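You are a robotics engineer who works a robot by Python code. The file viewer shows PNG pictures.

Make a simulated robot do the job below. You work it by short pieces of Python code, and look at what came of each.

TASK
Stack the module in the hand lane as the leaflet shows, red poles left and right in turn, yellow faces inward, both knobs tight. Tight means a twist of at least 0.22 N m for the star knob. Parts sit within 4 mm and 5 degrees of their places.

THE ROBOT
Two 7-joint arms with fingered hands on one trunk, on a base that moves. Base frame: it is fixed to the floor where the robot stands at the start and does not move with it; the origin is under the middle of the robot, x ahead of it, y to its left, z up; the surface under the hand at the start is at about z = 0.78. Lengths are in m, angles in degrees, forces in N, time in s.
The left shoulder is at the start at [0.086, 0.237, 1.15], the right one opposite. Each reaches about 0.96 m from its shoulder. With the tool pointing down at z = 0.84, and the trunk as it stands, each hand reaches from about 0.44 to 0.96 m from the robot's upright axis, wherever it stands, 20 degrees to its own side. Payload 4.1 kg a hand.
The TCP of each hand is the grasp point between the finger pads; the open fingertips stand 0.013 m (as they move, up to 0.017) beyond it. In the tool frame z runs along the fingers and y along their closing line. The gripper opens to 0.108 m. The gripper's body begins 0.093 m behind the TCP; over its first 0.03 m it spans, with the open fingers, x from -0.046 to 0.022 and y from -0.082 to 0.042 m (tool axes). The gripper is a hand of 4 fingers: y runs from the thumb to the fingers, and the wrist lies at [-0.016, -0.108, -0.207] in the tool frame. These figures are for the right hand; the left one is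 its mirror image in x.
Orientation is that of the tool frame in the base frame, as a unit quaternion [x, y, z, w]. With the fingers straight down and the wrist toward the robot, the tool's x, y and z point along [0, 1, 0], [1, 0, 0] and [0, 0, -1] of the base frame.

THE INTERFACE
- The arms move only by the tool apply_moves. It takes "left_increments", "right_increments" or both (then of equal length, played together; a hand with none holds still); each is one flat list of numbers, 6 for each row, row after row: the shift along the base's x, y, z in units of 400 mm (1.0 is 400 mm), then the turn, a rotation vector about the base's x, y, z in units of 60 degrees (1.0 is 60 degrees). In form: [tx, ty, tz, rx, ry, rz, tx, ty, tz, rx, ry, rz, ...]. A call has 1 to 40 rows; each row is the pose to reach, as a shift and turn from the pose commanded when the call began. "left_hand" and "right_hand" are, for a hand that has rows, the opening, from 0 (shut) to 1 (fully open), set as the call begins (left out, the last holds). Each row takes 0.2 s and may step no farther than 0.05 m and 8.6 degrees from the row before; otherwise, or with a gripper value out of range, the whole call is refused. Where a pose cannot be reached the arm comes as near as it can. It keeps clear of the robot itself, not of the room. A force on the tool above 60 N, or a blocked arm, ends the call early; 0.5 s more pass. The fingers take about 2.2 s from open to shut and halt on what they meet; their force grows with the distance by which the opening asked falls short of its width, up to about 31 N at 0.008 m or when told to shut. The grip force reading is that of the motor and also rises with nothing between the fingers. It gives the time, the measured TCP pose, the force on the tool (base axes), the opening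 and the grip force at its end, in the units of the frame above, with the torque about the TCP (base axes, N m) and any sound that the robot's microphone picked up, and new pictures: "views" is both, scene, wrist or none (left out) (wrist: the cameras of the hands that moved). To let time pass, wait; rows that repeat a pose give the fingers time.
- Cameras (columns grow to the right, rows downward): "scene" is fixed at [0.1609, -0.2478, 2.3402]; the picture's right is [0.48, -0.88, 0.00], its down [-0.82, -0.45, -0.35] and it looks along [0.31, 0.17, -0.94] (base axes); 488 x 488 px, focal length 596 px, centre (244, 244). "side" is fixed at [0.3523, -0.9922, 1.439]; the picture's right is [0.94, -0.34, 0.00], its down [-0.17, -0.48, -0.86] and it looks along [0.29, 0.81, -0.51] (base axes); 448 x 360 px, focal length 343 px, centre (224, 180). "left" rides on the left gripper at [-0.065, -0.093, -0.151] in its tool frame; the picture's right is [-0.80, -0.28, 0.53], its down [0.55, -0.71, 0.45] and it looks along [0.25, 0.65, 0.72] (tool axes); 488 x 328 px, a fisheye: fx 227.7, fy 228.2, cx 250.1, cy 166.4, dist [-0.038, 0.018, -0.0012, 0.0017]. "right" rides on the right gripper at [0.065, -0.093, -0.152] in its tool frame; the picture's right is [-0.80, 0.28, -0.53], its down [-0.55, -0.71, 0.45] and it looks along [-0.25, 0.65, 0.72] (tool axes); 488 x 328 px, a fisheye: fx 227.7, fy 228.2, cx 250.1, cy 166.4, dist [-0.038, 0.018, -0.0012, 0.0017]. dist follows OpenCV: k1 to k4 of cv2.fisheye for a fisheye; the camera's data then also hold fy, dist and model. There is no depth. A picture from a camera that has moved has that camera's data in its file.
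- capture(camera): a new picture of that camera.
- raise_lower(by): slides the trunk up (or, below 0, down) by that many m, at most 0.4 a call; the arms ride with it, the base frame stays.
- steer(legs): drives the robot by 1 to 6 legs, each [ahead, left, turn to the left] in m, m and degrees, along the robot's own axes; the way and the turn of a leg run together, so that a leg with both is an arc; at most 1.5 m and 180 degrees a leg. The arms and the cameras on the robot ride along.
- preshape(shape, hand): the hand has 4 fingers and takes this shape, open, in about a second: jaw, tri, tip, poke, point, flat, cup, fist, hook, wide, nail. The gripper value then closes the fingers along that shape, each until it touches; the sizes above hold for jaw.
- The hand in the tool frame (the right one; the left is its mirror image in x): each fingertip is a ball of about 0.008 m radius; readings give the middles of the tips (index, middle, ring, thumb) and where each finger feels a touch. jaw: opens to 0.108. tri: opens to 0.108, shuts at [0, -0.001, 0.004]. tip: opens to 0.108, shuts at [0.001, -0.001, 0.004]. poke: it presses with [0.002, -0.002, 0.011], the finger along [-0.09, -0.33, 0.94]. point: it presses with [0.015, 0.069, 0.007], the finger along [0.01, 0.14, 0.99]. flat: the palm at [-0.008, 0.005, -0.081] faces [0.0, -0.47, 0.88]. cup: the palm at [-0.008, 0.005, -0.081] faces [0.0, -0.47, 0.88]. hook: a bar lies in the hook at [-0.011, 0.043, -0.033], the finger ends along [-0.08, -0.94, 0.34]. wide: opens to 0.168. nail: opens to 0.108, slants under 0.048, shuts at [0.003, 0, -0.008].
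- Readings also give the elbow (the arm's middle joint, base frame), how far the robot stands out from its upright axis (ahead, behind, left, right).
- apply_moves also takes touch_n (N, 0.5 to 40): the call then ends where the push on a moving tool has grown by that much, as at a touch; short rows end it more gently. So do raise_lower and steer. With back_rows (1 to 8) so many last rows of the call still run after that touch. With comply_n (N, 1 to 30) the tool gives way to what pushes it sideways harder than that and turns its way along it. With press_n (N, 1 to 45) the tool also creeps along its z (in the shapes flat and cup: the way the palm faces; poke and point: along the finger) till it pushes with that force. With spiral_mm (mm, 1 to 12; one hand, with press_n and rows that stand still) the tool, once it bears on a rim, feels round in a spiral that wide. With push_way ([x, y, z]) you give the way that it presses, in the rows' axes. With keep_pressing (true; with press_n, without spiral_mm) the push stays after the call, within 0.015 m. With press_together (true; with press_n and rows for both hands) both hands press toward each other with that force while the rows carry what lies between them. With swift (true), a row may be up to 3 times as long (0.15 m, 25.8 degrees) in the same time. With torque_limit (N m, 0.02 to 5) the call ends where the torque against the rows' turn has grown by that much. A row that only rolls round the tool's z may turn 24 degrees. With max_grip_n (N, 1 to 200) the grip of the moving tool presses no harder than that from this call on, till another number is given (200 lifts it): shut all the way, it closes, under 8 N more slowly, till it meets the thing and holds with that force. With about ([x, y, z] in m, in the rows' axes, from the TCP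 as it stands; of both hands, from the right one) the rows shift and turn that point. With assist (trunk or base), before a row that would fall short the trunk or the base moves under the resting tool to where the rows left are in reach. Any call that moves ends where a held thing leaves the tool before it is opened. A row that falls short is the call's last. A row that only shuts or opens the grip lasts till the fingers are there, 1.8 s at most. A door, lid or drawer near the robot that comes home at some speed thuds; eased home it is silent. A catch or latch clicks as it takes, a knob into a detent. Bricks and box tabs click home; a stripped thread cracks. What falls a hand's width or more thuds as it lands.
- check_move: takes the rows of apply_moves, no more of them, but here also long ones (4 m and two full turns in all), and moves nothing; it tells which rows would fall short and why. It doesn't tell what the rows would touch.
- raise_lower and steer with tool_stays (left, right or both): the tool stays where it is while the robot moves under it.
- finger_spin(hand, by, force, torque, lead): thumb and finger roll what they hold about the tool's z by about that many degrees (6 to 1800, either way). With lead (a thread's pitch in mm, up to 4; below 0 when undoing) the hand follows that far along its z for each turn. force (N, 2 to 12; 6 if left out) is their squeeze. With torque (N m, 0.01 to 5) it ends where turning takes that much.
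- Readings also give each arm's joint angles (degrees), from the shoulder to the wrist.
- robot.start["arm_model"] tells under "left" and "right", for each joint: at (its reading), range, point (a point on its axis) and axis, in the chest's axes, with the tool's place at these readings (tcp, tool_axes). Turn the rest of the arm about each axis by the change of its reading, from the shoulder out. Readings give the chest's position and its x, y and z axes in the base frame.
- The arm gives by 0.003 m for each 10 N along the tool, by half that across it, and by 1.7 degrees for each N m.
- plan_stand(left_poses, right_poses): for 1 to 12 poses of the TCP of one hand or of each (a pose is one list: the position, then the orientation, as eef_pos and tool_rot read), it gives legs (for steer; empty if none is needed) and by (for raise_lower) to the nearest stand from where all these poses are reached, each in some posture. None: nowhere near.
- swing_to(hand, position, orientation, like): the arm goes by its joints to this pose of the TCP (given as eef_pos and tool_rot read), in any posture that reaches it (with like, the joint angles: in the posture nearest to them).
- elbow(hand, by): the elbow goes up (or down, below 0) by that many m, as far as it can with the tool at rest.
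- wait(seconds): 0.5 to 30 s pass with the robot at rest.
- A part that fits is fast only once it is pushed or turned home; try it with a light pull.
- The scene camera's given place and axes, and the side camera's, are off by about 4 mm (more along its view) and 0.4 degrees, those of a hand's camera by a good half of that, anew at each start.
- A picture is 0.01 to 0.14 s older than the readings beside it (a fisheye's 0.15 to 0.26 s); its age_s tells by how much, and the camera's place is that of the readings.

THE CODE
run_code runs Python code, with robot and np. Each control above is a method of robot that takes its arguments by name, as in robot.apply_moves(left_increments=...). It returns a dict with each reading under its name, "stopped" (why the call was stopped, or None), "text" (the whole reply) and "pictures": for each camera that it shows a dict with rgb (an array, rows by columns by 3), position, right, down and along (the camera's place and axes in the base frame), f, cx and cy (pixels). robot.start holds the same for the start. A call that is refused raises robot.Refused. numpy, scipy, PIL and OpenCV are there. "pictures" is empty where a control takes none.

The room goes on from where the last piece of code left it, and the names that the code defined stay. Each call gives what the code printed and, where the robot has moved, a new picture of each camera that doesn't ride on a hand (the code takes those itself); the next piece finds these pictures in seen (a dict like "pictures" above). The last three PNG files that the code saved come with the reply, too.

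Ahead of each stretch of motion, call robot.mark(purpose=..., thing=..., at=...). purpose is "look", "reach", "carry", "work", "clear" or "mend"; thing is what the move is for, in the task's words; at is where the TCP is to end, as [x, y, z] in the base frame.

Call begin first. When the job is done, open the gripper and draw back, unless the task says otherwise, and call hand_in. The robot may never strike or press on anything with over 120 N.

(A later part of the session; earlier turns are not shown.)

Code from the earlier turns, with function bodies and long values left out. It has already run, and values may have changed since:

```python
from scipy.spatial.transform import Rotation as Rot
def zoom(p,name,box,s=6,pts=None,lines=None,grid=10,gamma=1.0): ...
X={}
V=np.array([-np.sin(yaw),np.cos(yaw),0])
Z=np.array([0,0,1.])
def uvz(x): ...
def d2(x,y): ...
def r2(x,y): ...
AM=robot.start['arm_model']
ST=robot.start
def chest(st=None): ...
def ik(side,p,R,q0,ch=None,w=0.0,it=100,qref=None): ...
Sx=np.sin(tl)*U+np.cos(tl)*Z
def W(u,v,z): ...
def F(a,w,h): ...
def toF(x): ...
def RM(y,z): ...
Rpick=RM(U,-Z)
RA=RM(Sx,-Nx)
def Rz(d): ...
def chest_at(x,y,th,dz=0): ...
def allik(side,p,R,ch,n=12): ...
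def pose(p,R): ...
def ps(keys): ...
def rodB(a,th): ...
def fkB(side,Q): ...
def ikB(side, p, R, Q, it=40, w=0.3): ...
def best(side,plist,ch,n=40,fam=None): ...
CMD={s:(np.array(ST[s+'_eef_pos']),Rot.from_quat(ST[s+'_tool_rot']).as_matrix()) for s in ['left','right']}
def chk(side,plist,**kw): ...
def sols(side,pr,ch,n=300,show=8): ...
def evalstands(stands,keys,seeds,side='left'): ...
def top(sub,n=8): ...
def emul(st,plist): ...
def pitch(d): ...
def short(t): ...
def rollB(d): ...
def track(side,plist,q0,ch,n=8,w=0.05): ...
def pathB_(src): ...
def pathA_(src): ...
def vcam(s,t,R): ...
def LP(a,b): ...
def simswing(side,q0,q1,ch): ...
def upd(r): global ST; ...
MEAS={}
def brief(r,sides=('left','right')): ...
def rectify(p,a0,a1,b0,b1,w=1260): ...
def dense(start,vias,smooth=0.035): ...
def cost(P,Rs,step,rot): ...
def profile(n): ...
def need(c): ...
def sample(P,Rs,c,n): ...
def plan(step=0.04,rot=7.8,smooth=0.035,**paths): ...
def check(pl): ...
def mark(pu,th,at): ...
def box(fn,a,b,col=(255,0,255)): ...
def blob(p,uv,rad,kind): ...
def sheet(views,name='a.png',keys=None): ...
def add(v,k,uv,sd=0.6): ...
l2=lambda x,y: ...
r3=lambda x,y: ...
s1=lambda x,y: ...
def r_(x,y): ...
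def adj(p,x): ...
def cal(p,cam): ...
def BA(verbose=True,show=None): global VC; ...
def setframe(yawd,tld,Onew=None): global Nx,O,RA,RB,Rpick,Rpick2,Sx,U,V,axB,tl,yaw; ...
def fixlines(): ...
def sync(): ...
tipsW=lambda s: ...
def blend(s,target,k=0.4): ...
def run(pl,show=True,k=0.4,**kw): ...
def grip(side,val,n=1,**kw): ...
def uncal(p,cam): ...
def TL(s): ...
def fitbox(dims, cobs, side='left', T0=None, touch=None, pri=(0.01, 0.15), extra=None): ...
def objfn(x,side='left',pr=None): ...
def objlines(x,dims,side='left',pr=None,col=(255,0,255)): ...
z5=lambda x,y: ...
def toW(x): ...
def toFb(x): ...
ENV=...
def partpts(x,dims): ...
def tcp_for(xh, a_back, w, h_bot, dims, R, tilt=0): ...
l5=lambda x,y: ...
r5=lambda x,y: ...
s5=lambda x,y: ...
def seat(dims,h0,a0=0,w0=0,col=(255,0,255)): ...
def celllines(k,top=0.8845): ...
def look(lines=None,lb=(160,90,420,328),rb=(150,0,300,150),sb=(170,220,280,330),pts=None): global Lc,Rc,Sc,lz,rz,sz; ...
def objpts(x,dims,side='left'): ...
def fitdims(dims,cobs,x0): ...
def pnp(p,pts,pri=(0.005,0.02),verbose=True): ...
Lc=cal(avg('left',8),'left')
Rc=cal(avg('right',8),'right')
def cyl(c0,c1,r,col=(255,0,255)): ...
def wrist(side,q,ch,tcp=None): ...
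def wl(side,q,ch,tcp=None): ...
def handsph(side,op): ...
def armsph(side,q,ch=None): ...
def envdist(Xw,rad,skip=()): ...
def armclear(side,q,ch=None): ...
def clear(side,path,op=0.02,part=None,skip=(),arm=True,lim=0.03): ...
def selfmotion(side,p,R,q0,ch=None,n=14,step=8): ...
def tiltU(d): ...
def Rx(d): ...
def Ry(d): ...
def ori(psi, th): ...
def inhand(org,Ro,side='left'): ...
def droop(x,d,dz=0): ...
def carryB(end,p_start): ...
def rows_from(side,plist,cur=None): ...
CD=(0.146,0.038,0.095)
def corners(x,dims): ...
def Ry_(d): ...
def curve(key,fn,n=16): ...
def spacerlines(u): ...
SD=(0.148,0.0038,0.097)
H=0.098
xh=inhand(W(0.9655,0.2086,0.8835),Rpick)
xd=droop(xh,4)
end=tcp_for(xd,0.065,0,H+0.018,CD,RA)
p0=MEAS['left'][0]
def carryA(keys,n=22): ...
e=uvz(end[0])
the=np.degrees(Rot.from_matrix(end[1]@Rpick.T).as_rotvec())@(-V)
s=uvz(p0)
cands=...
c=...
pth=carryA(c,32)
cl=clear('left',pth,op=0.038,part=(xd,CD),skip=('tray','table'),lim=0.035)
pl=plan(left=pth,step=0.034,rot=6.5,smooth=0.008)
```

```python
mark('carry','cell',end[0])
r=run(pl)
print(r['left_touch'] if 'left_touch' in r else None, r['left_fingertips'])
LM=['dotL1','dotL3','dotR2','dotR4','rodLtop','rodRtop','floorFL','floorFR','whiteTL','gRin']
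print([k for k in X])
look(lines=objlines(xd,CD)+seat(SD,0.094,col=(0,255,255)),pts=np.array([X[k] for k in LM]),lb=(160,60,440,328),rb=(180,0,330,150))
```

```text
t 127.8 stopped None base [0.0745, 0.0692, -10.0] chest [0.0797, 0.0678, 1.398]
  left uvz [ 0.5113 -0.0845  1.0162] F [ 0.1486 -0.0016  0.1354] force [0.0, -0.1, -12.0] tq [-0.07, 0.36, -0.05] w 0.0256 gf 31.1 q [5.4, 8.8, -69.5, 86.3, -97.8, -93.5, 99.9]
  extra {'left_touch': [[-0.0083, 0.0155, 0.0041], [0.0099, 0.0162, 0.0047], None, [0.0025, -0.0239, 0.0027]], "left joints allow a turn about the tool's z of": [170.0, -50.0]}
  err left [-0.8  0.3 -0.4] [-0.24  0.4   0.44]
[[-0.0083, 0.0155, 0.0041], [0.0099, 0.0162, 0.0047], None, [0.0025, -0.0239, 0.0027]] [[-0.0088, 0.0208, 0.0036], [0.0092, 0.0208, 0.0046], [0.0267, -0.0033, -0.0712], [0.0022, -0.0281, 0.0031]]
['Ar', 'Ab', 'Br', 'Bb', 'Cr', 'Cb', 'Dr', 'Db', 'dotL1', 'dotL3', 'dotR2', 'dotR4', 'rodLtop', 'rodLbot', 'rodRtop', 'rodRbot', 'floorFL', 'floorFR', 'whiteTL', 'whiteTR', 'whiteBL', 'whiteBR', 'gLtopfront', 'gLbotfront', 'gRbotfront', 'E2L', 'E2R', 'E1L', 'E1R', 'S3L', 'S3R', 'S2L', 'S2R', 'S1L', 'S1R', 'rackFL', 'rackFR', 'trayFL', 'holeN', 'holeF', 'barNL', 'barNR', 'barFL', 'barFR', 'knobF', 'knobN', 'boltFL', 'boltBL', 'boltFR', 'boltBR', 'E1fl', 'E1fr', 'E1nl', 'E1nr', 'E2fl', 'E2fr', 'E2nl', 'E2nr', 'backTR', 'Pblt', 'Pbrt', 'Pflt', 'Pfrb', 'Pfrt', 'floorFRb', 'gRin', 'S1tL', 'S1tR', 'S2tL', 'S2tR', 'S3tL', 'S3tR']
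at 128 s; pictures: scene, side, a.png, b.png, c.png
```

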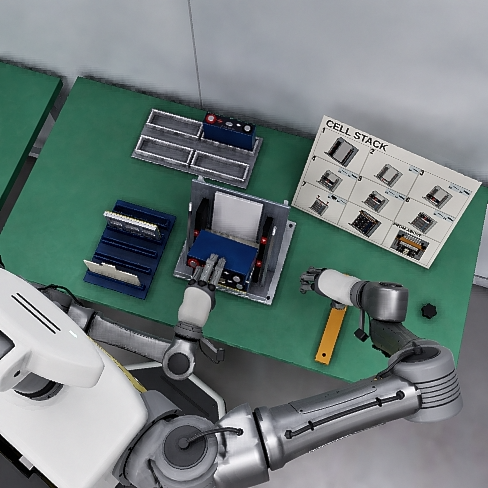

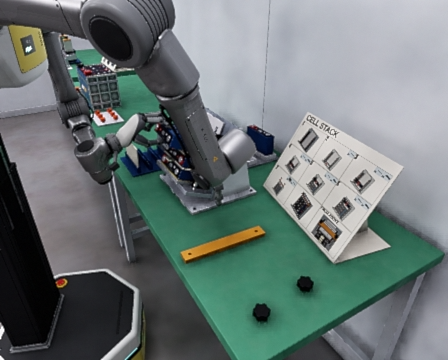

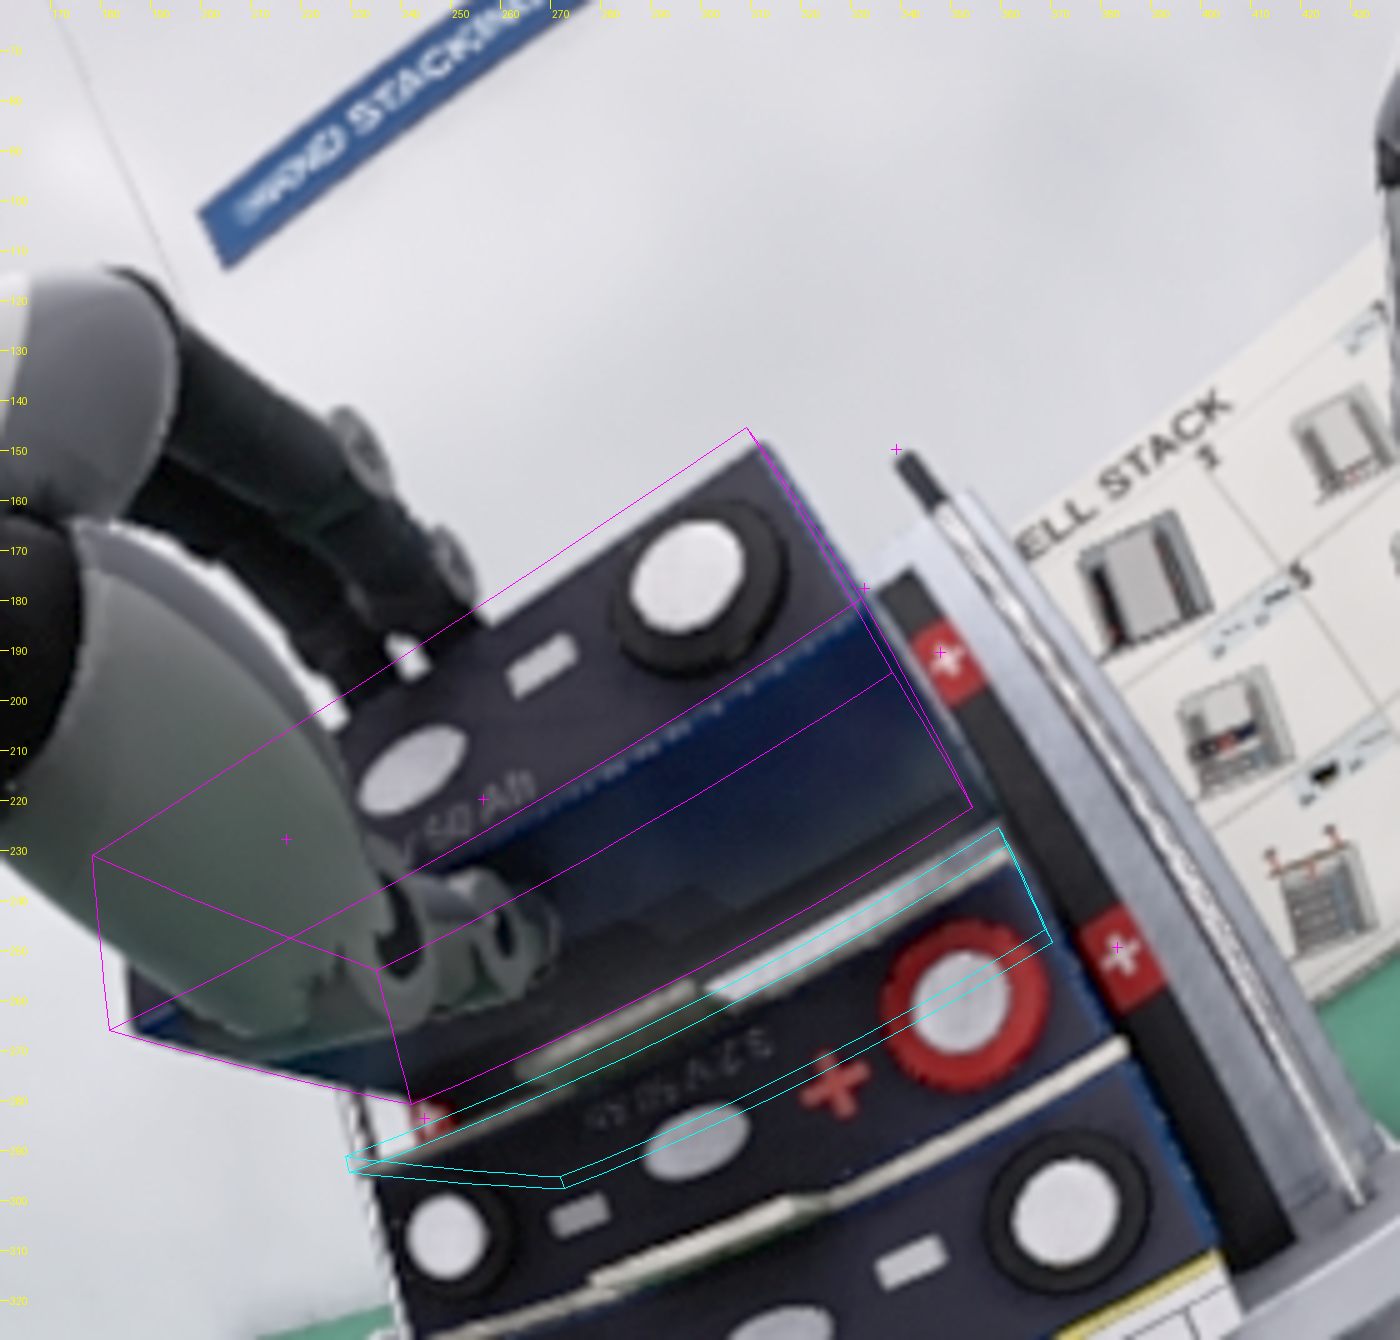

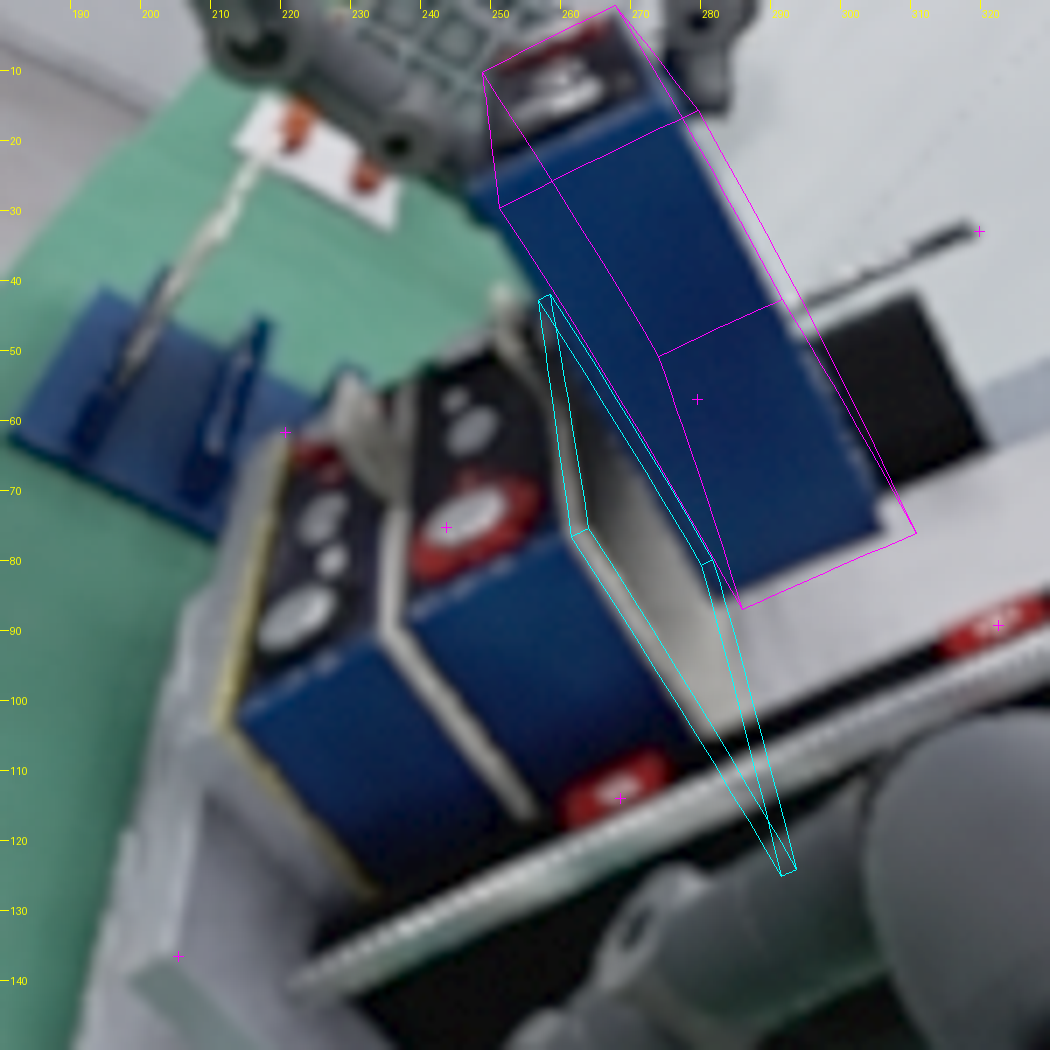

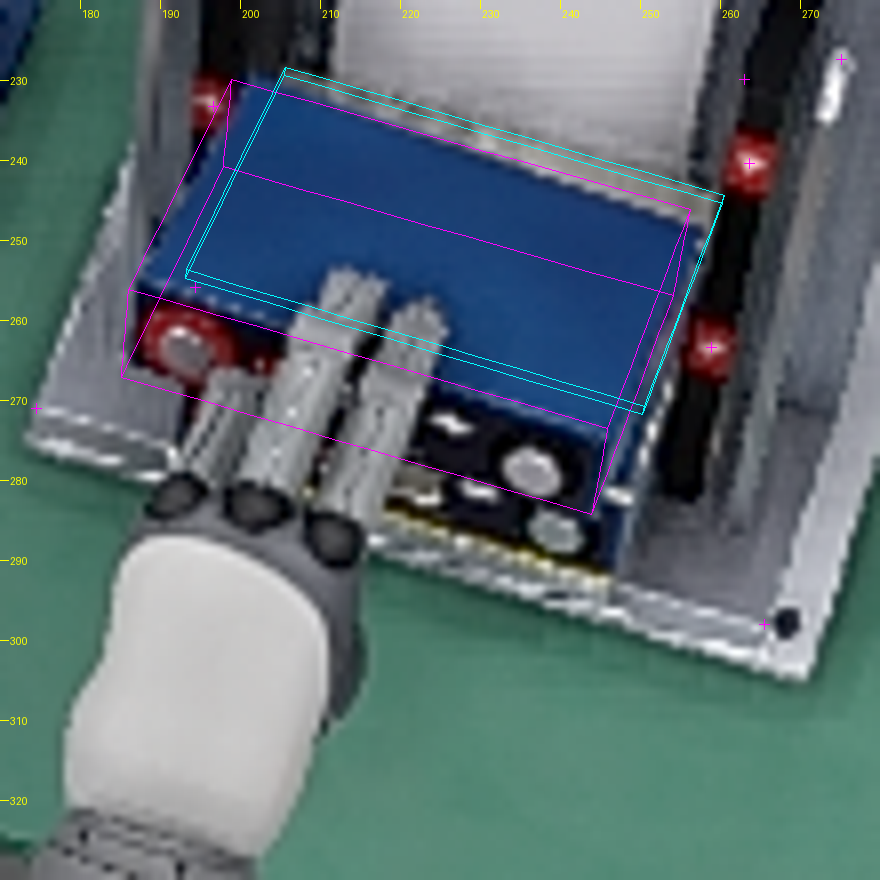

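```python
Lp=pnp(Lc,[(X['rodRtop'],lz(905,455)),(X['dotR4'],lz(947,658)),(X['dotR2'],lz(1122,954)),(X['rodRbot'],lz(1362,1200)),(X['dotL3'],lz(428,1117))])
Rp=pnp(Rc,[(X['rodLtop'],rz(970,228)),(X['dotR4'],rz(995,620)),(X['dotR2'],rz(618,790))],pri=(0.002,0.005))
co=[(Lp,(-1,1,0),*lz(762,441)),(Lp,(-1,-1,0),*lz(868,602)),(Lp,(1,-1,0),*lz(133,1031)),
 (Rp,(-1,-1,0),*rz(470,195)),(Rp,(-1,1,0),*rz(668,95)),(Rp,(-1,-1,1),*rz(722,600)),(Rp,(-1,1,1),*rz(884,525)),
 (Sc,(1,1,1),*sz(246,75)),(Sc,(-1,1,1),*sz(702,228)),(Sc,(1,1,0),*sz(138,283)),(Sc,(-1,1,0),*sz(612,428))]
xh=fitbox(CD,co,T0=xd)
print((toF(objpts(xh,CD)[0])*0).shape)
for p in objpts(xh,CD): print((toF(p)*1000).round(1))
zoom(Lp,'a.png',(160,100,440,328),5,gamma=0.5,lines=objlines(xh,CD)+seat(SD,0.094,col=(0,255,255)))
zoom(Rp,'b.png',(180,0,330,150),7,gamma=0.6,lines=objlines(xh,CD)+seat(SD,0.094,col=(0,255,255)))
```

```text
cam shift (a,w,h) mm [-0.1 -0.7 -0.5] rot deg [ 0.58 -0.48  0.06] res [ 0.1 -0.2  0.1  0.  -0.1  0.1 -0.1 -0.2 -0.1  0.2]
cam shift (a,w,h) mm [-0.1 -1.3 -0.6] rot deg [-0.18 -0.   -0.14] res [ 0.5 -0.1 -0.2 -0.2 -0.2  0.4]
in hand mm [  2.   -1.9 -11.7] deg [ 4.57 -2.54  0.84] sd [0.2 0.3 0.3] [0.3  0.23 0.21] res [-1.8 -4.3  0.2  2.4 -2.1  0.8  0.7  0.5  1.   1.5 -1.4  2.6  2.9  2.5  1.2  0.9 -0.2  0.2 -0.9 -0.4 -1.7  3.4]
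(3,)
[163.4 -72.4 113.1]
[ 68.5 -76.3 111.4]
[162.8 -72.9 151.1]
[ 67.9 -76.7 149.4]
[157.5  73.4 114.6]
[ 62.6  69.6 112.9]
[156.8  73.  152.6]
[ 61.9  69.2 150.9]
at 128 s; pictures: a.png, b.png
```

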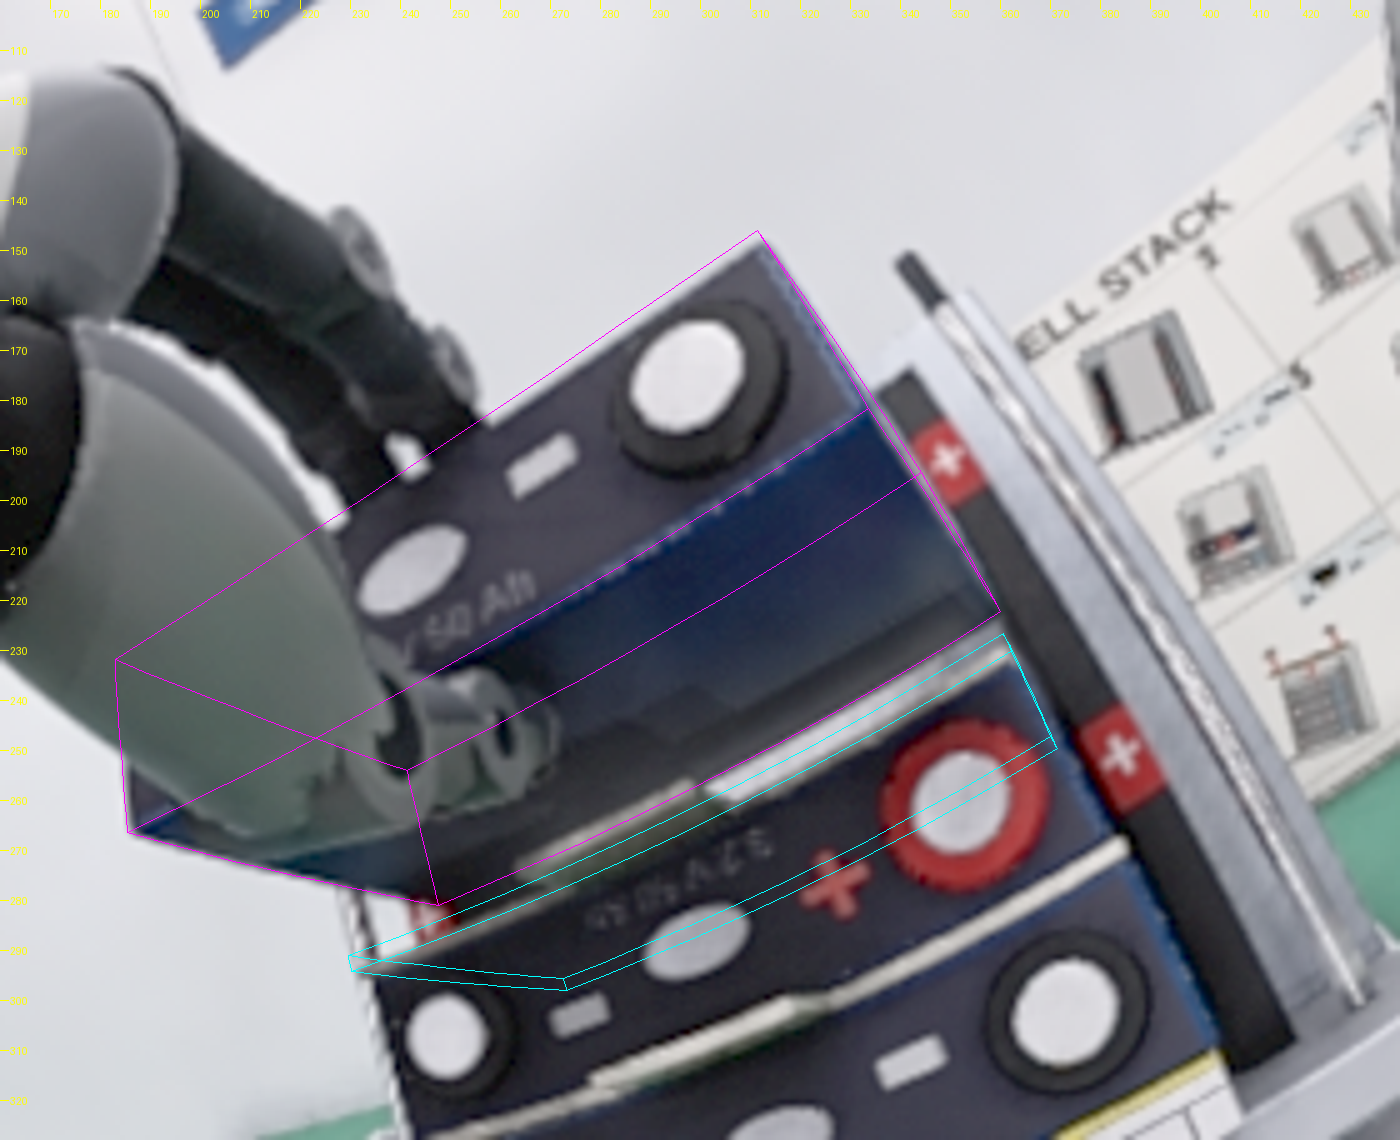

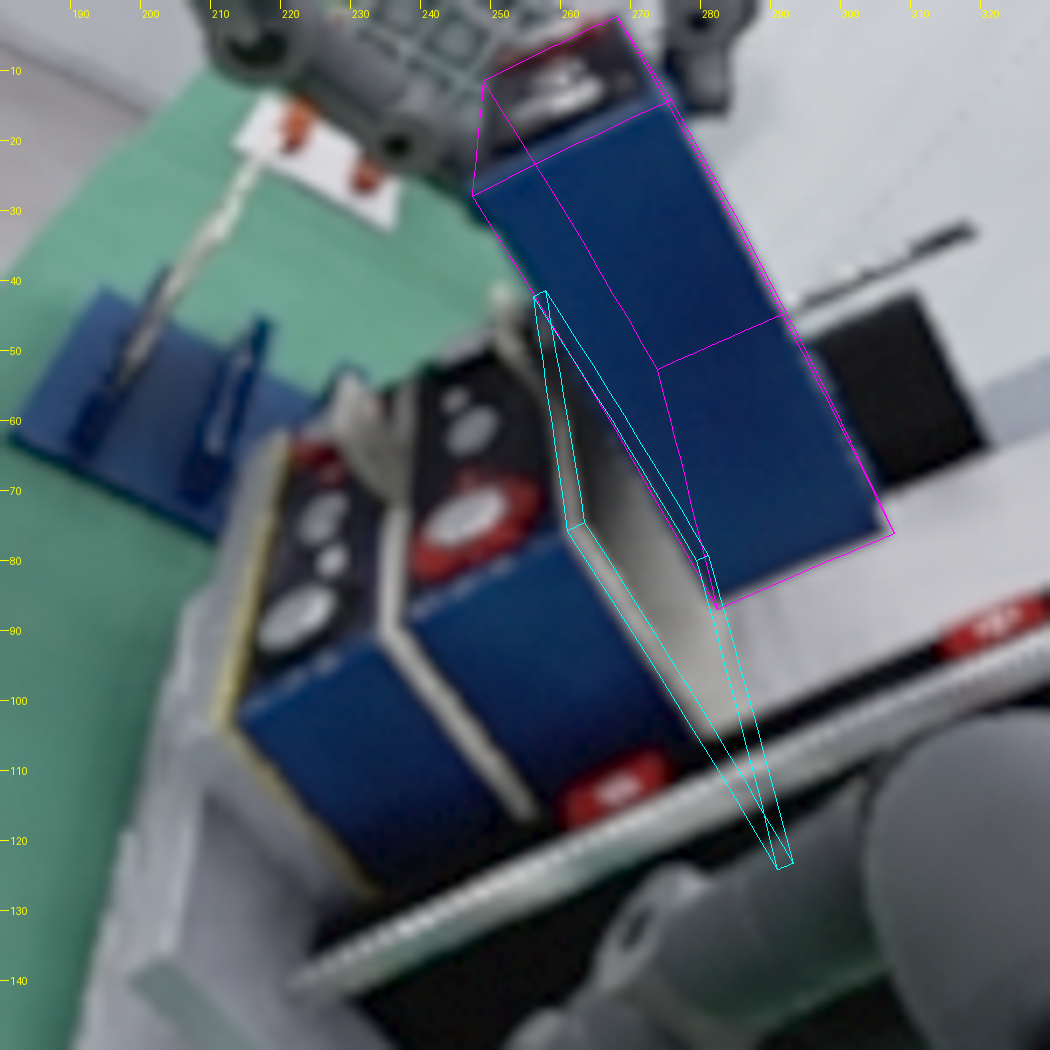

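```python
tg=tcp_for(xh,0.0545,0,H+0.003,CD,RA)
tg2=tcp_for(xh,0.0545,0,H-0.003,CD,RA)
print(toF(tg[0]),clear('left',[tg,tg2],op=0.038,part=(xh,CD),lim=0.012,arm=False))
tp=tg2[0]+np.array(ST['left_fingertips'])@tg2[1].T;print([toF(t).round(4) for t in tp])
d=tg[0]-MEAS['left'][0];dR=tg[1]@MEAS['left'][1].T
cmdt=(CMD['left'][0]+d,dR@CMD['left'][1])
mark('carry','cell',tg2[0])
r=run(plan(left=[cmdt],step=0.008,rot=2),touch_n=6)
for p in objpts(xh,CD): print((toF(p)*1000).round(1))
look(lines=objlines(xh,CD)+seat(SD,0.094,col=(0,255,255)),pts=np.array([X[k] for k in LM]),lb=(160,100,440,328),rb=(180,0,330,150))
```

```text
[ 0.1379 -0.0014  0.1228] {'hand-tab2': (0.9, 0.86), 'part-gL': (11.7, 0.86), 'part-gR': (11.7, 0.86), 'part-stack': (-3.0, 1.0), 'part-tab2': (-1.0, 1.0)}
[array([ 0.1356, -0.0098,  0.138 ]), array([0.1354, 0.0082, 0.1377]), array([0.2097, 0.022 , 0.1074]), array([0.1327, 0.0005, 0.089 ])]
t 129.1 stopped None base [0.0745, 0.0692, -10.0] chest [0.0796, 0.0675, 1.398]
  left uvz [ 0.5162 -0.0848  1.0002] F [ 0.1375 -0.002   0.1229] force [-0.1, -0.3, -12.0] tq [-0.08, 0.36, -0.05] w 0.0258 gf 31.0 q [5.6, 6.9, -68.6, 80.9, -98.6, -95.5, 102.1]
  extra {'left_touch': [[-0.0104, 0.0154, 0.0045], [0.0086, 0.0161, 0.0047], None, [0.0019, -0.0237, 0.0028]], "left joints allow a turn about the tool's z of": [170.0, -40.0]}
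  err left [ 0.  -0.2 -0.3] [0.13 0.36 0.32]
[148.9 -73.5 100.8]
[ 53.9 -73.2 100.7]
[148.8 -73.6 138.8]
[ 53.8 -73.3 138.7]
[149.3  72.5 101.5]
[ 54.3  72.8 101.3]
[149.3  72.4 139.5]
[ 54.3  72.7 139.3]
at 129 s; pictures: scene, side, a.png, b.png, c.png
```

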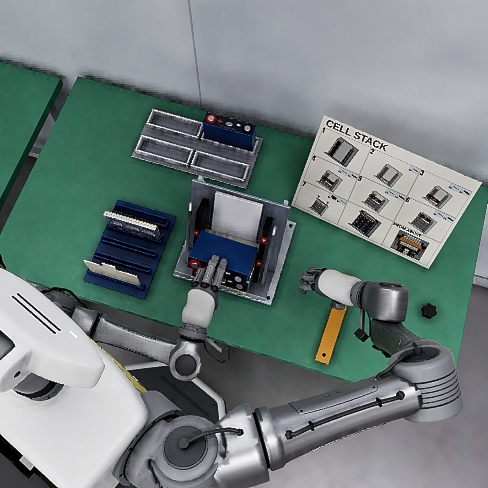

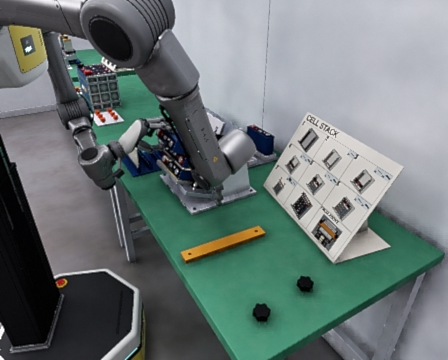

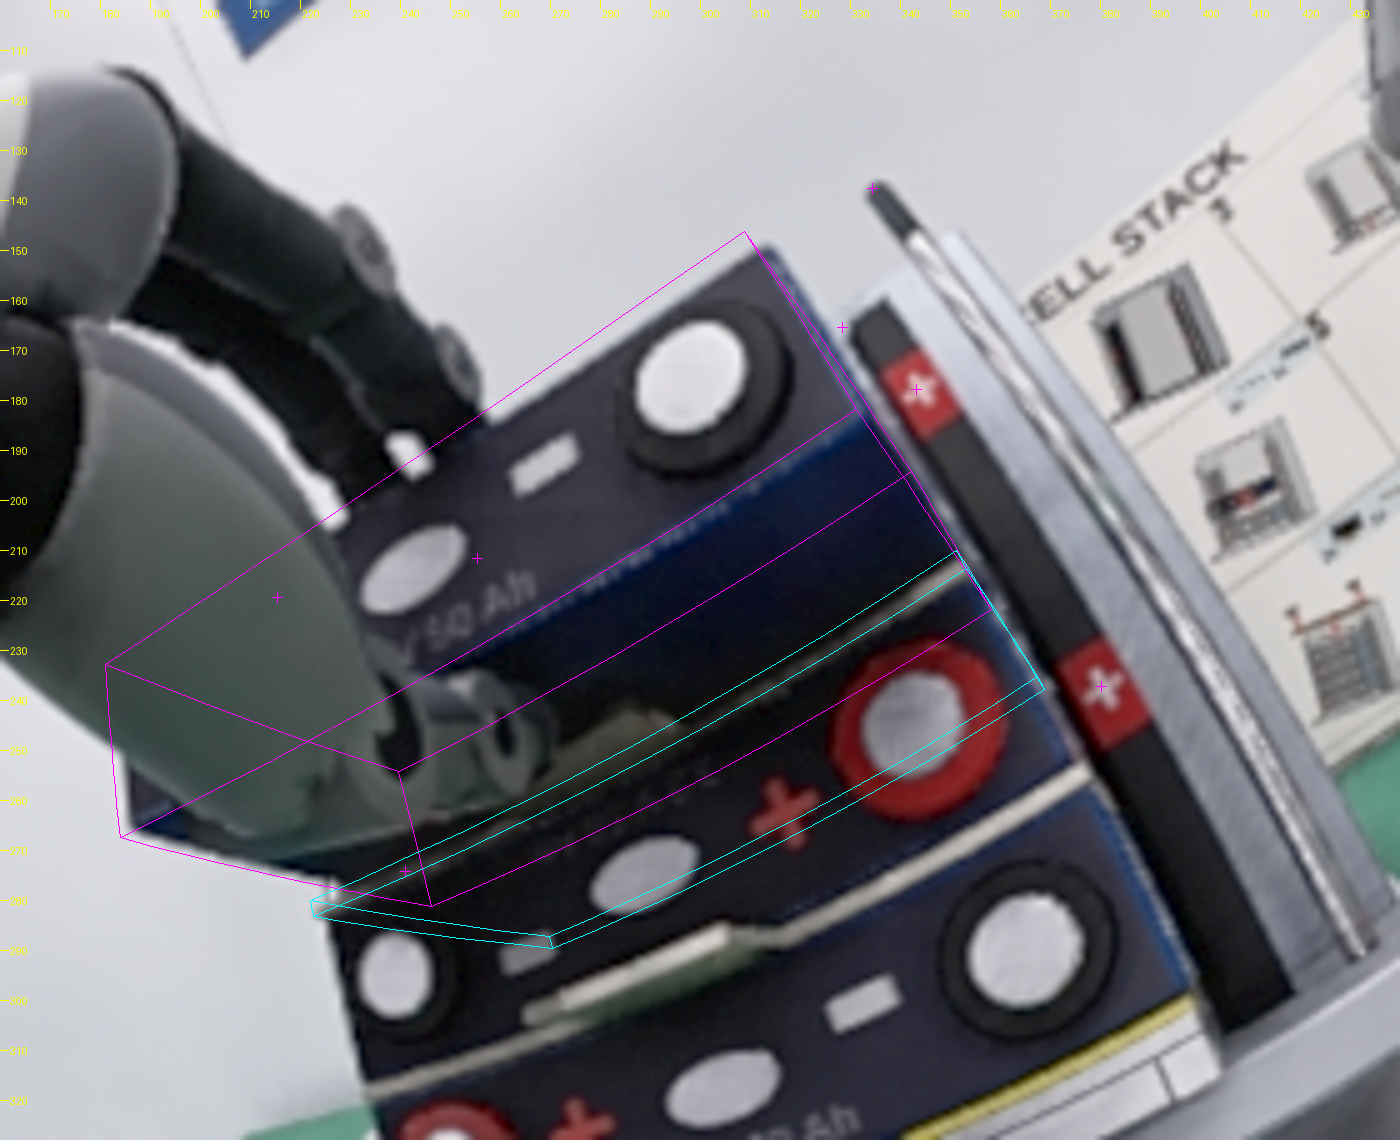

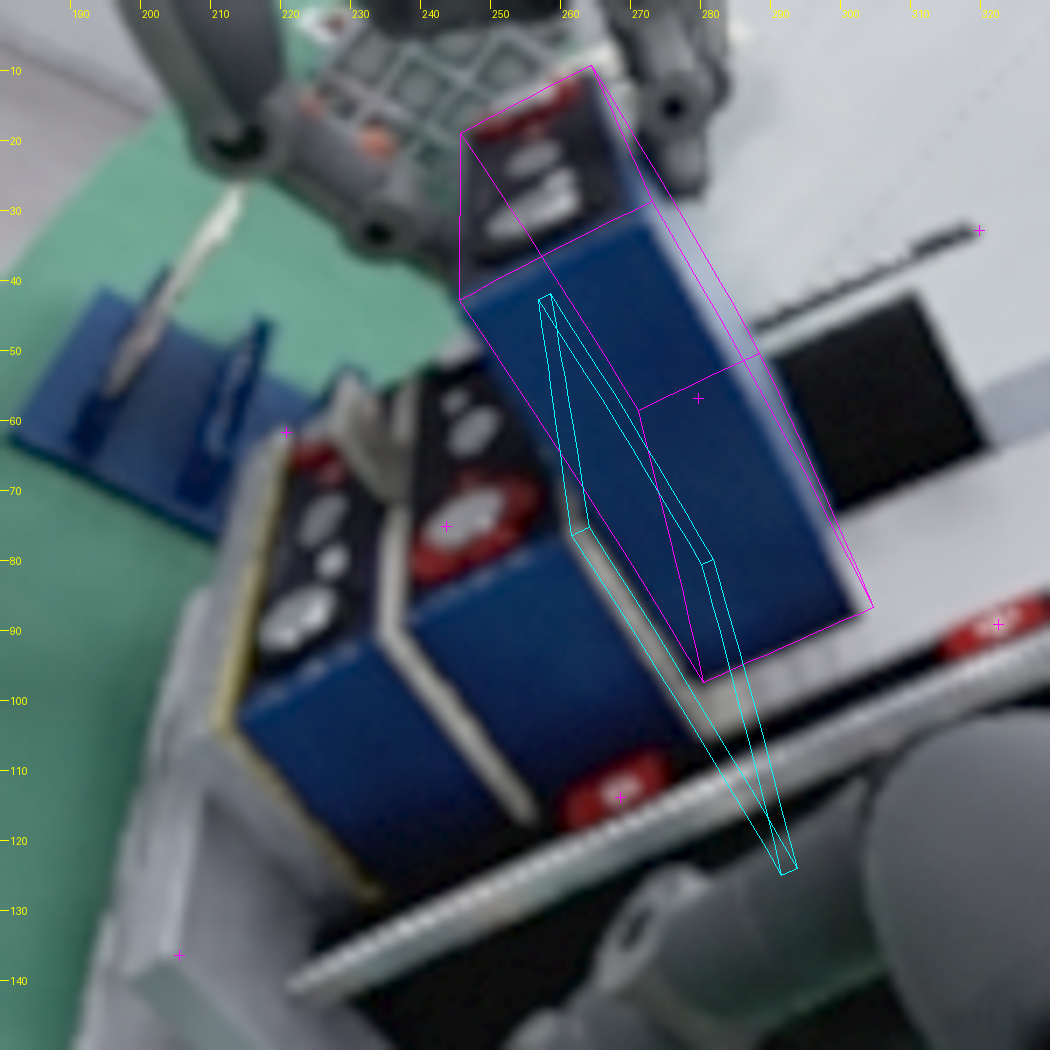

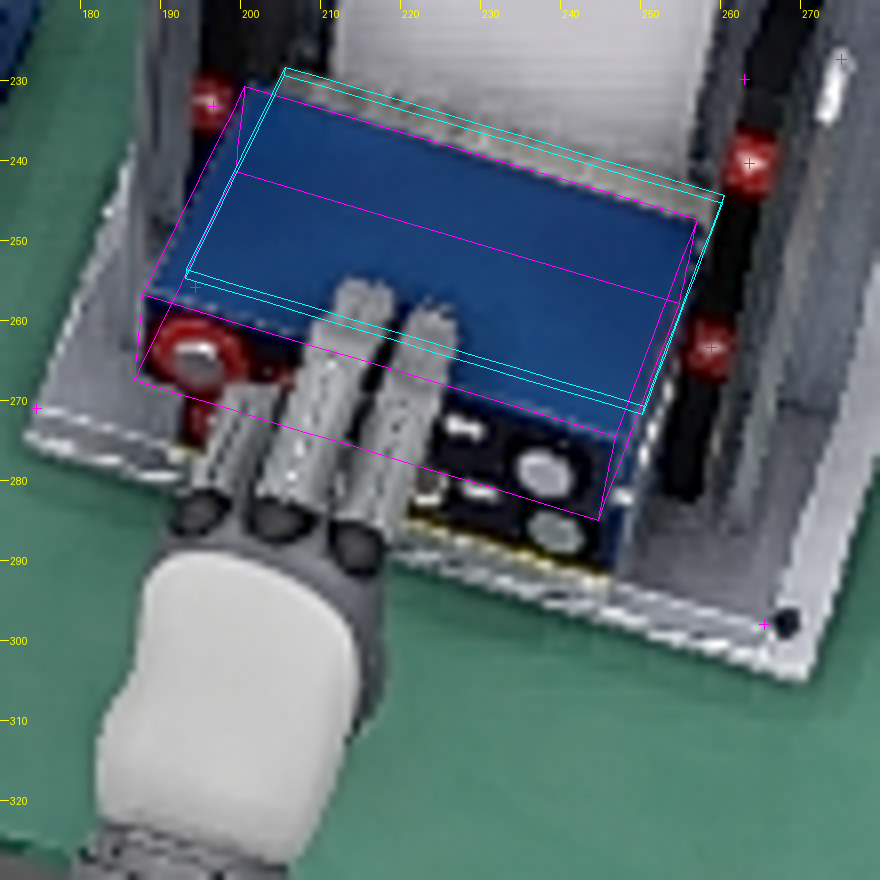

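```python
p,R=CMD['left']
r=run(plan(left=[(p-0.008*Sx+0.0008*V,R)],step=0.002),touch_n=6)
print(r['left_touch'] if 'left_touch' in r else None)
for p in objpts(xh,CD): print((toF(p)*1000).round(1))
look(lines=objlines(xh,CD)+seat(SD,0.094,col=(0,255,255)),pts=np.array([X[k] for k in LM]),lb=(160,100,440,328),rb=(180,0,330,150))
```

```text
t 130.8 stopped stopped in row 5 (left hand): the force on the tool changed by as much as was asked; the commanded pose now lies on the row's line, as far along as the tool got base [0.0745, 0.0691, -10.0] chest [0.0803, 0.0679, 1.3972]
  left uvz [ 0.5141 -0.0862  0.9974] F [ 0.1382 -0.0033  0.1195] force [0.9, 0.0, -7.8] tq [-0.18, 0.23, 0.03] w 0.0259 gf 30.7 q [6.0, 6.8, -69.3, 79.7, -98.7, -96.7, 103.3]
  extra {'left_touch': [[-0.0105, 0.0164, 0.0045], [0.0095, 0.0158, 0.0048], None, [0.0016, -0.0223, 0.003]], "left joints allow a turn about the tool's z of": [170.0, -40.0], 'stopped in row 5 (left hand)': "the force on the tool changed by as much as was asked; the commanded pose now lies on the row's line, as far along as the tool got"}
  err left [ 1.6 -2.   4.3] [-0.16 -0.86  0.15]
[[-0.0105, 0.0164, 0.0045], [0.0095, 0.0158, 0.0048], None, [0.0016, -0.0223, 0.003]]
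[149.5 -74.9  97.7]
[ 54.5 -75.   99.2]
[150.1 -74.8 135.7]
[ 55.1 -74.9 137.2]
[149.4  71.1  97.4]
[54.4 71.  98.9]
[150.   71.2 135.3]
[ 55.   71.1 136.9]
at 131 s; pictures: scene, side, a.png, b.png, c.png
```

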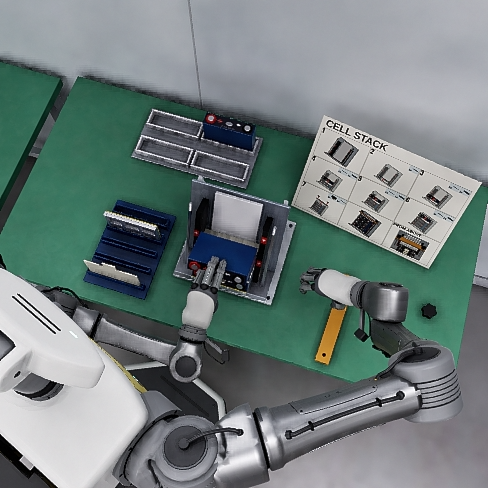

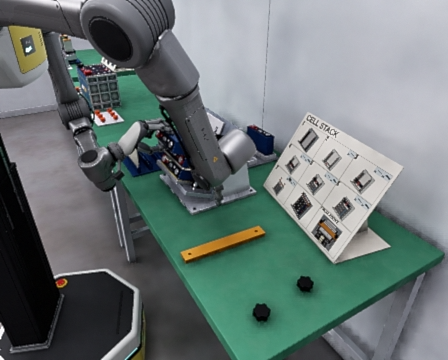

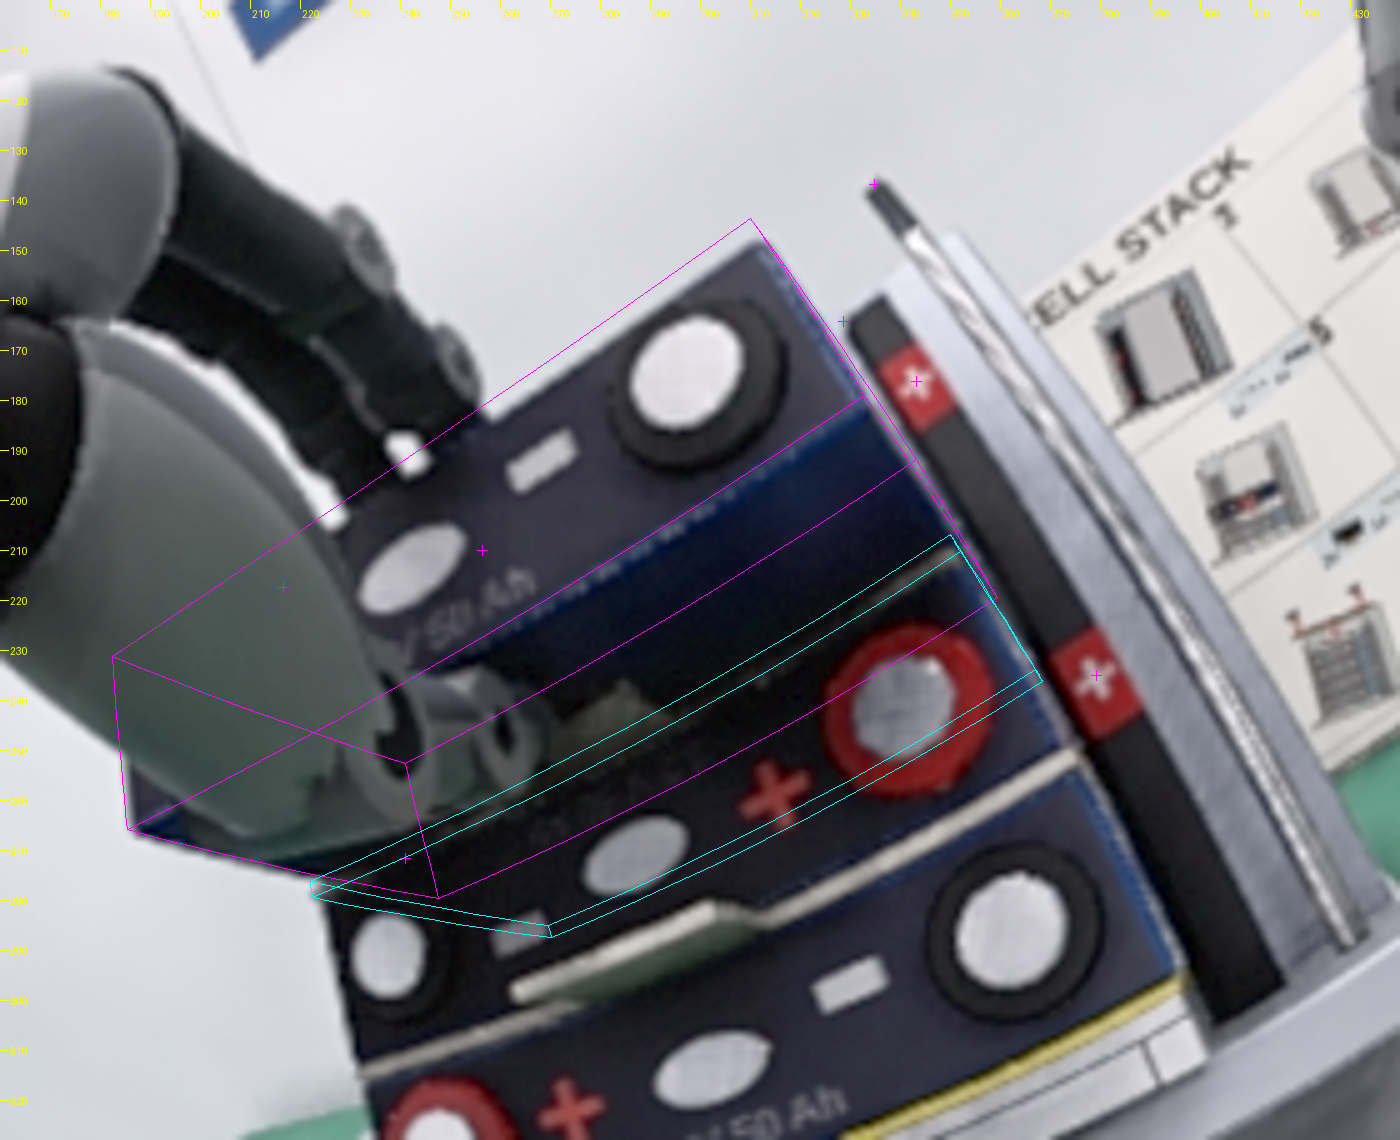

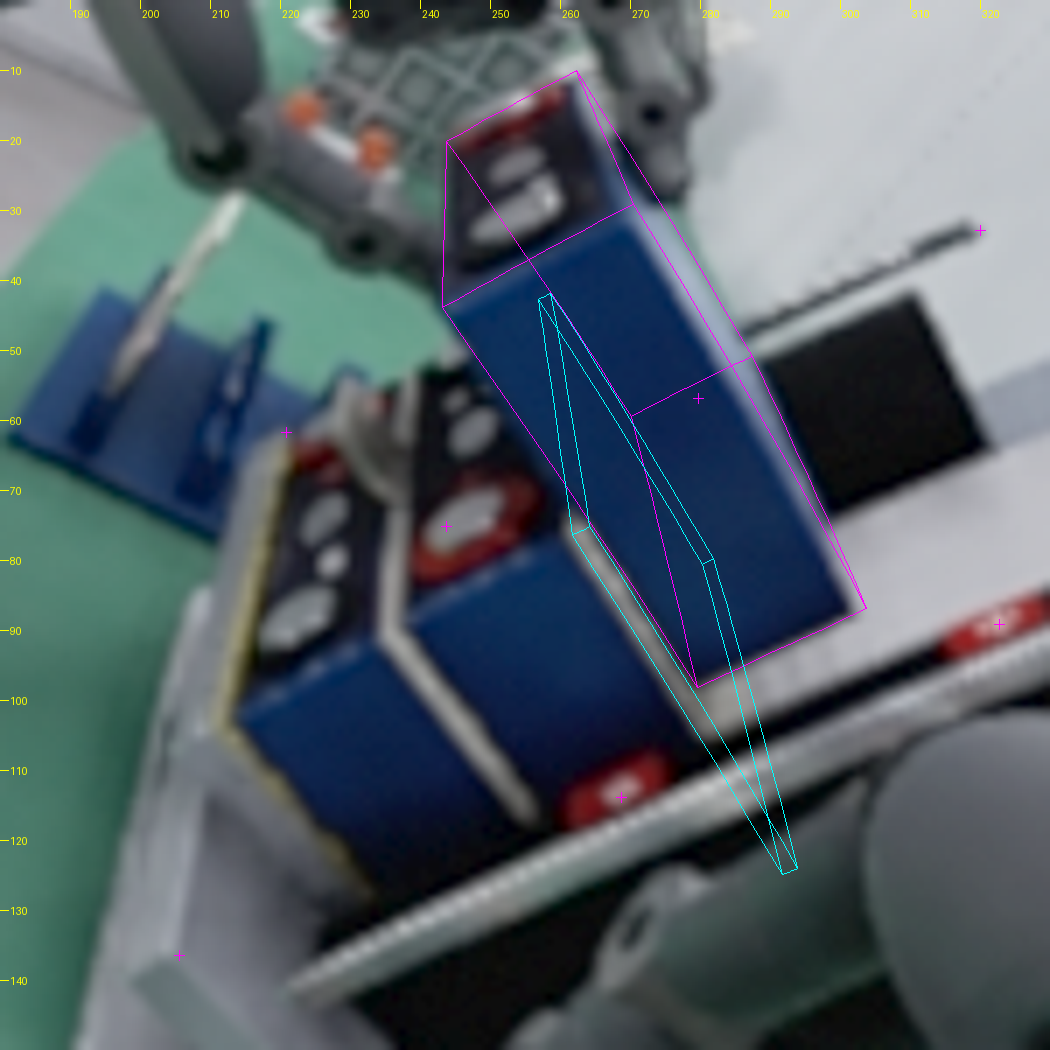

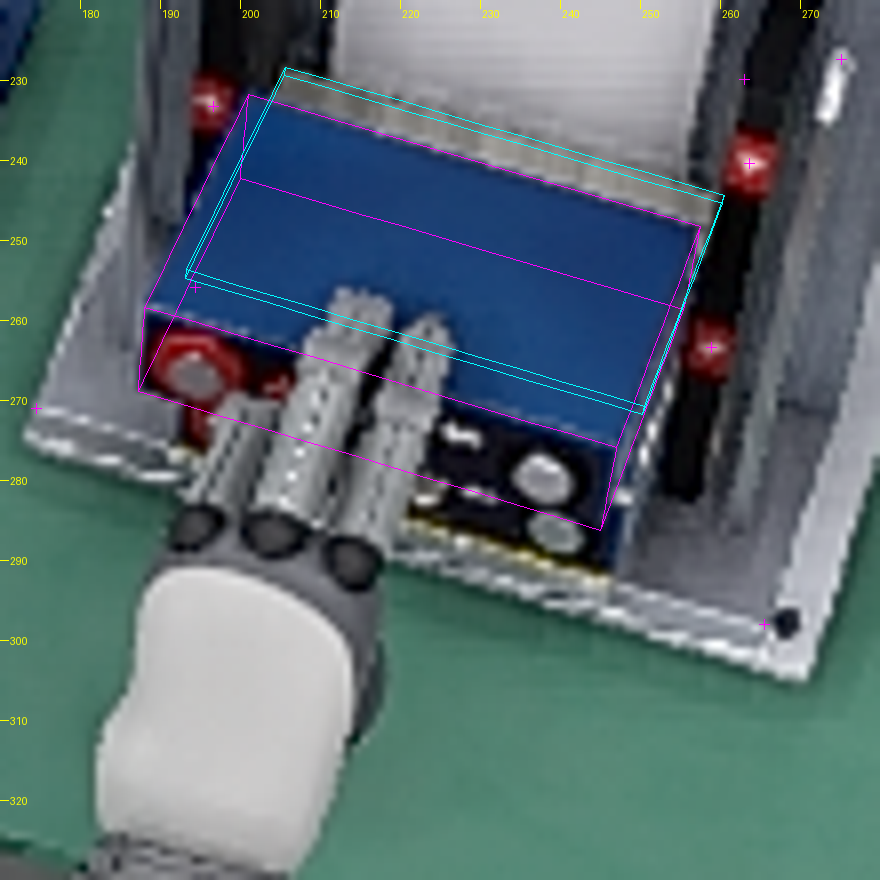

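```python
p,R=CMD['left']
mark('clear','cell',p+0.002*Sx)
r=run({'left':[(p+0.001*Sx,R),(p+0.002*Sx,R),(p+0.002*Sx,R)]},left_hand=0.42)
print(r['text'][-600:])
look(lines=seat(CD,0.098),pts=np.array([X[k] for k in LM]),lb=(160,100,440,328),rb=(180,0,330,150))
```

```text
t 133.1 stopped None base [0.0745, 0.0692, -10.0] chest [0.0782, 0.0674, 1.3979]
  left uvz [ 0.5159 -0.084   0.9988] F [ 0.1372 -0.0011  0.1215] force [0.1, 0.4, 0.2] tq [-0.01, 0.02, 0.03] w 0.0452 gf 0.0 q [6.1, 7.1, -69.1, 80.1, -98.5, -96.5, 103.1]
  extra {"left joints allow a turn about the tool's z of": [170.0, -40.0]}
  err left [ 0.6  2.3 -0.4] [0.05 0.17 0.04]
0.0645
right_grip_force: 0.0
right_shape: jaw
right_fingertips: [[0.0092, 0.0397, 0.0047], [-0.0099, 0.04, 0.0046], [-0.0265, 0.0408, -0.0002], [-0.0041, -0.0405, 0.0033]]
right_joint angles: [77.9, 51.5, -134.1, 85.7, 19.4, 34.1, 36.2]
right_elbow: [0.3992, -0.4405, 1.3888]
left joints allow a turn about the tool's z of: [170.0, -40.0]
trunk travel left (down, up): [-0.904, 0.036]
robot x, y, heading: [0.0745, 0.0692, -10.0]
stands out: [0.641, 0.289, 0.33, 0.531]
chest position: [0.0782, 0.0674, 1.3979]
chest axes: [[0.9852, -0.1715, -0.0032], [0.1715, 0.9852, 0.0012], [0.003, -0.0017, 1.0]]
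at 133 s; pictures: scene, side, a.png, b.png, c.png
```

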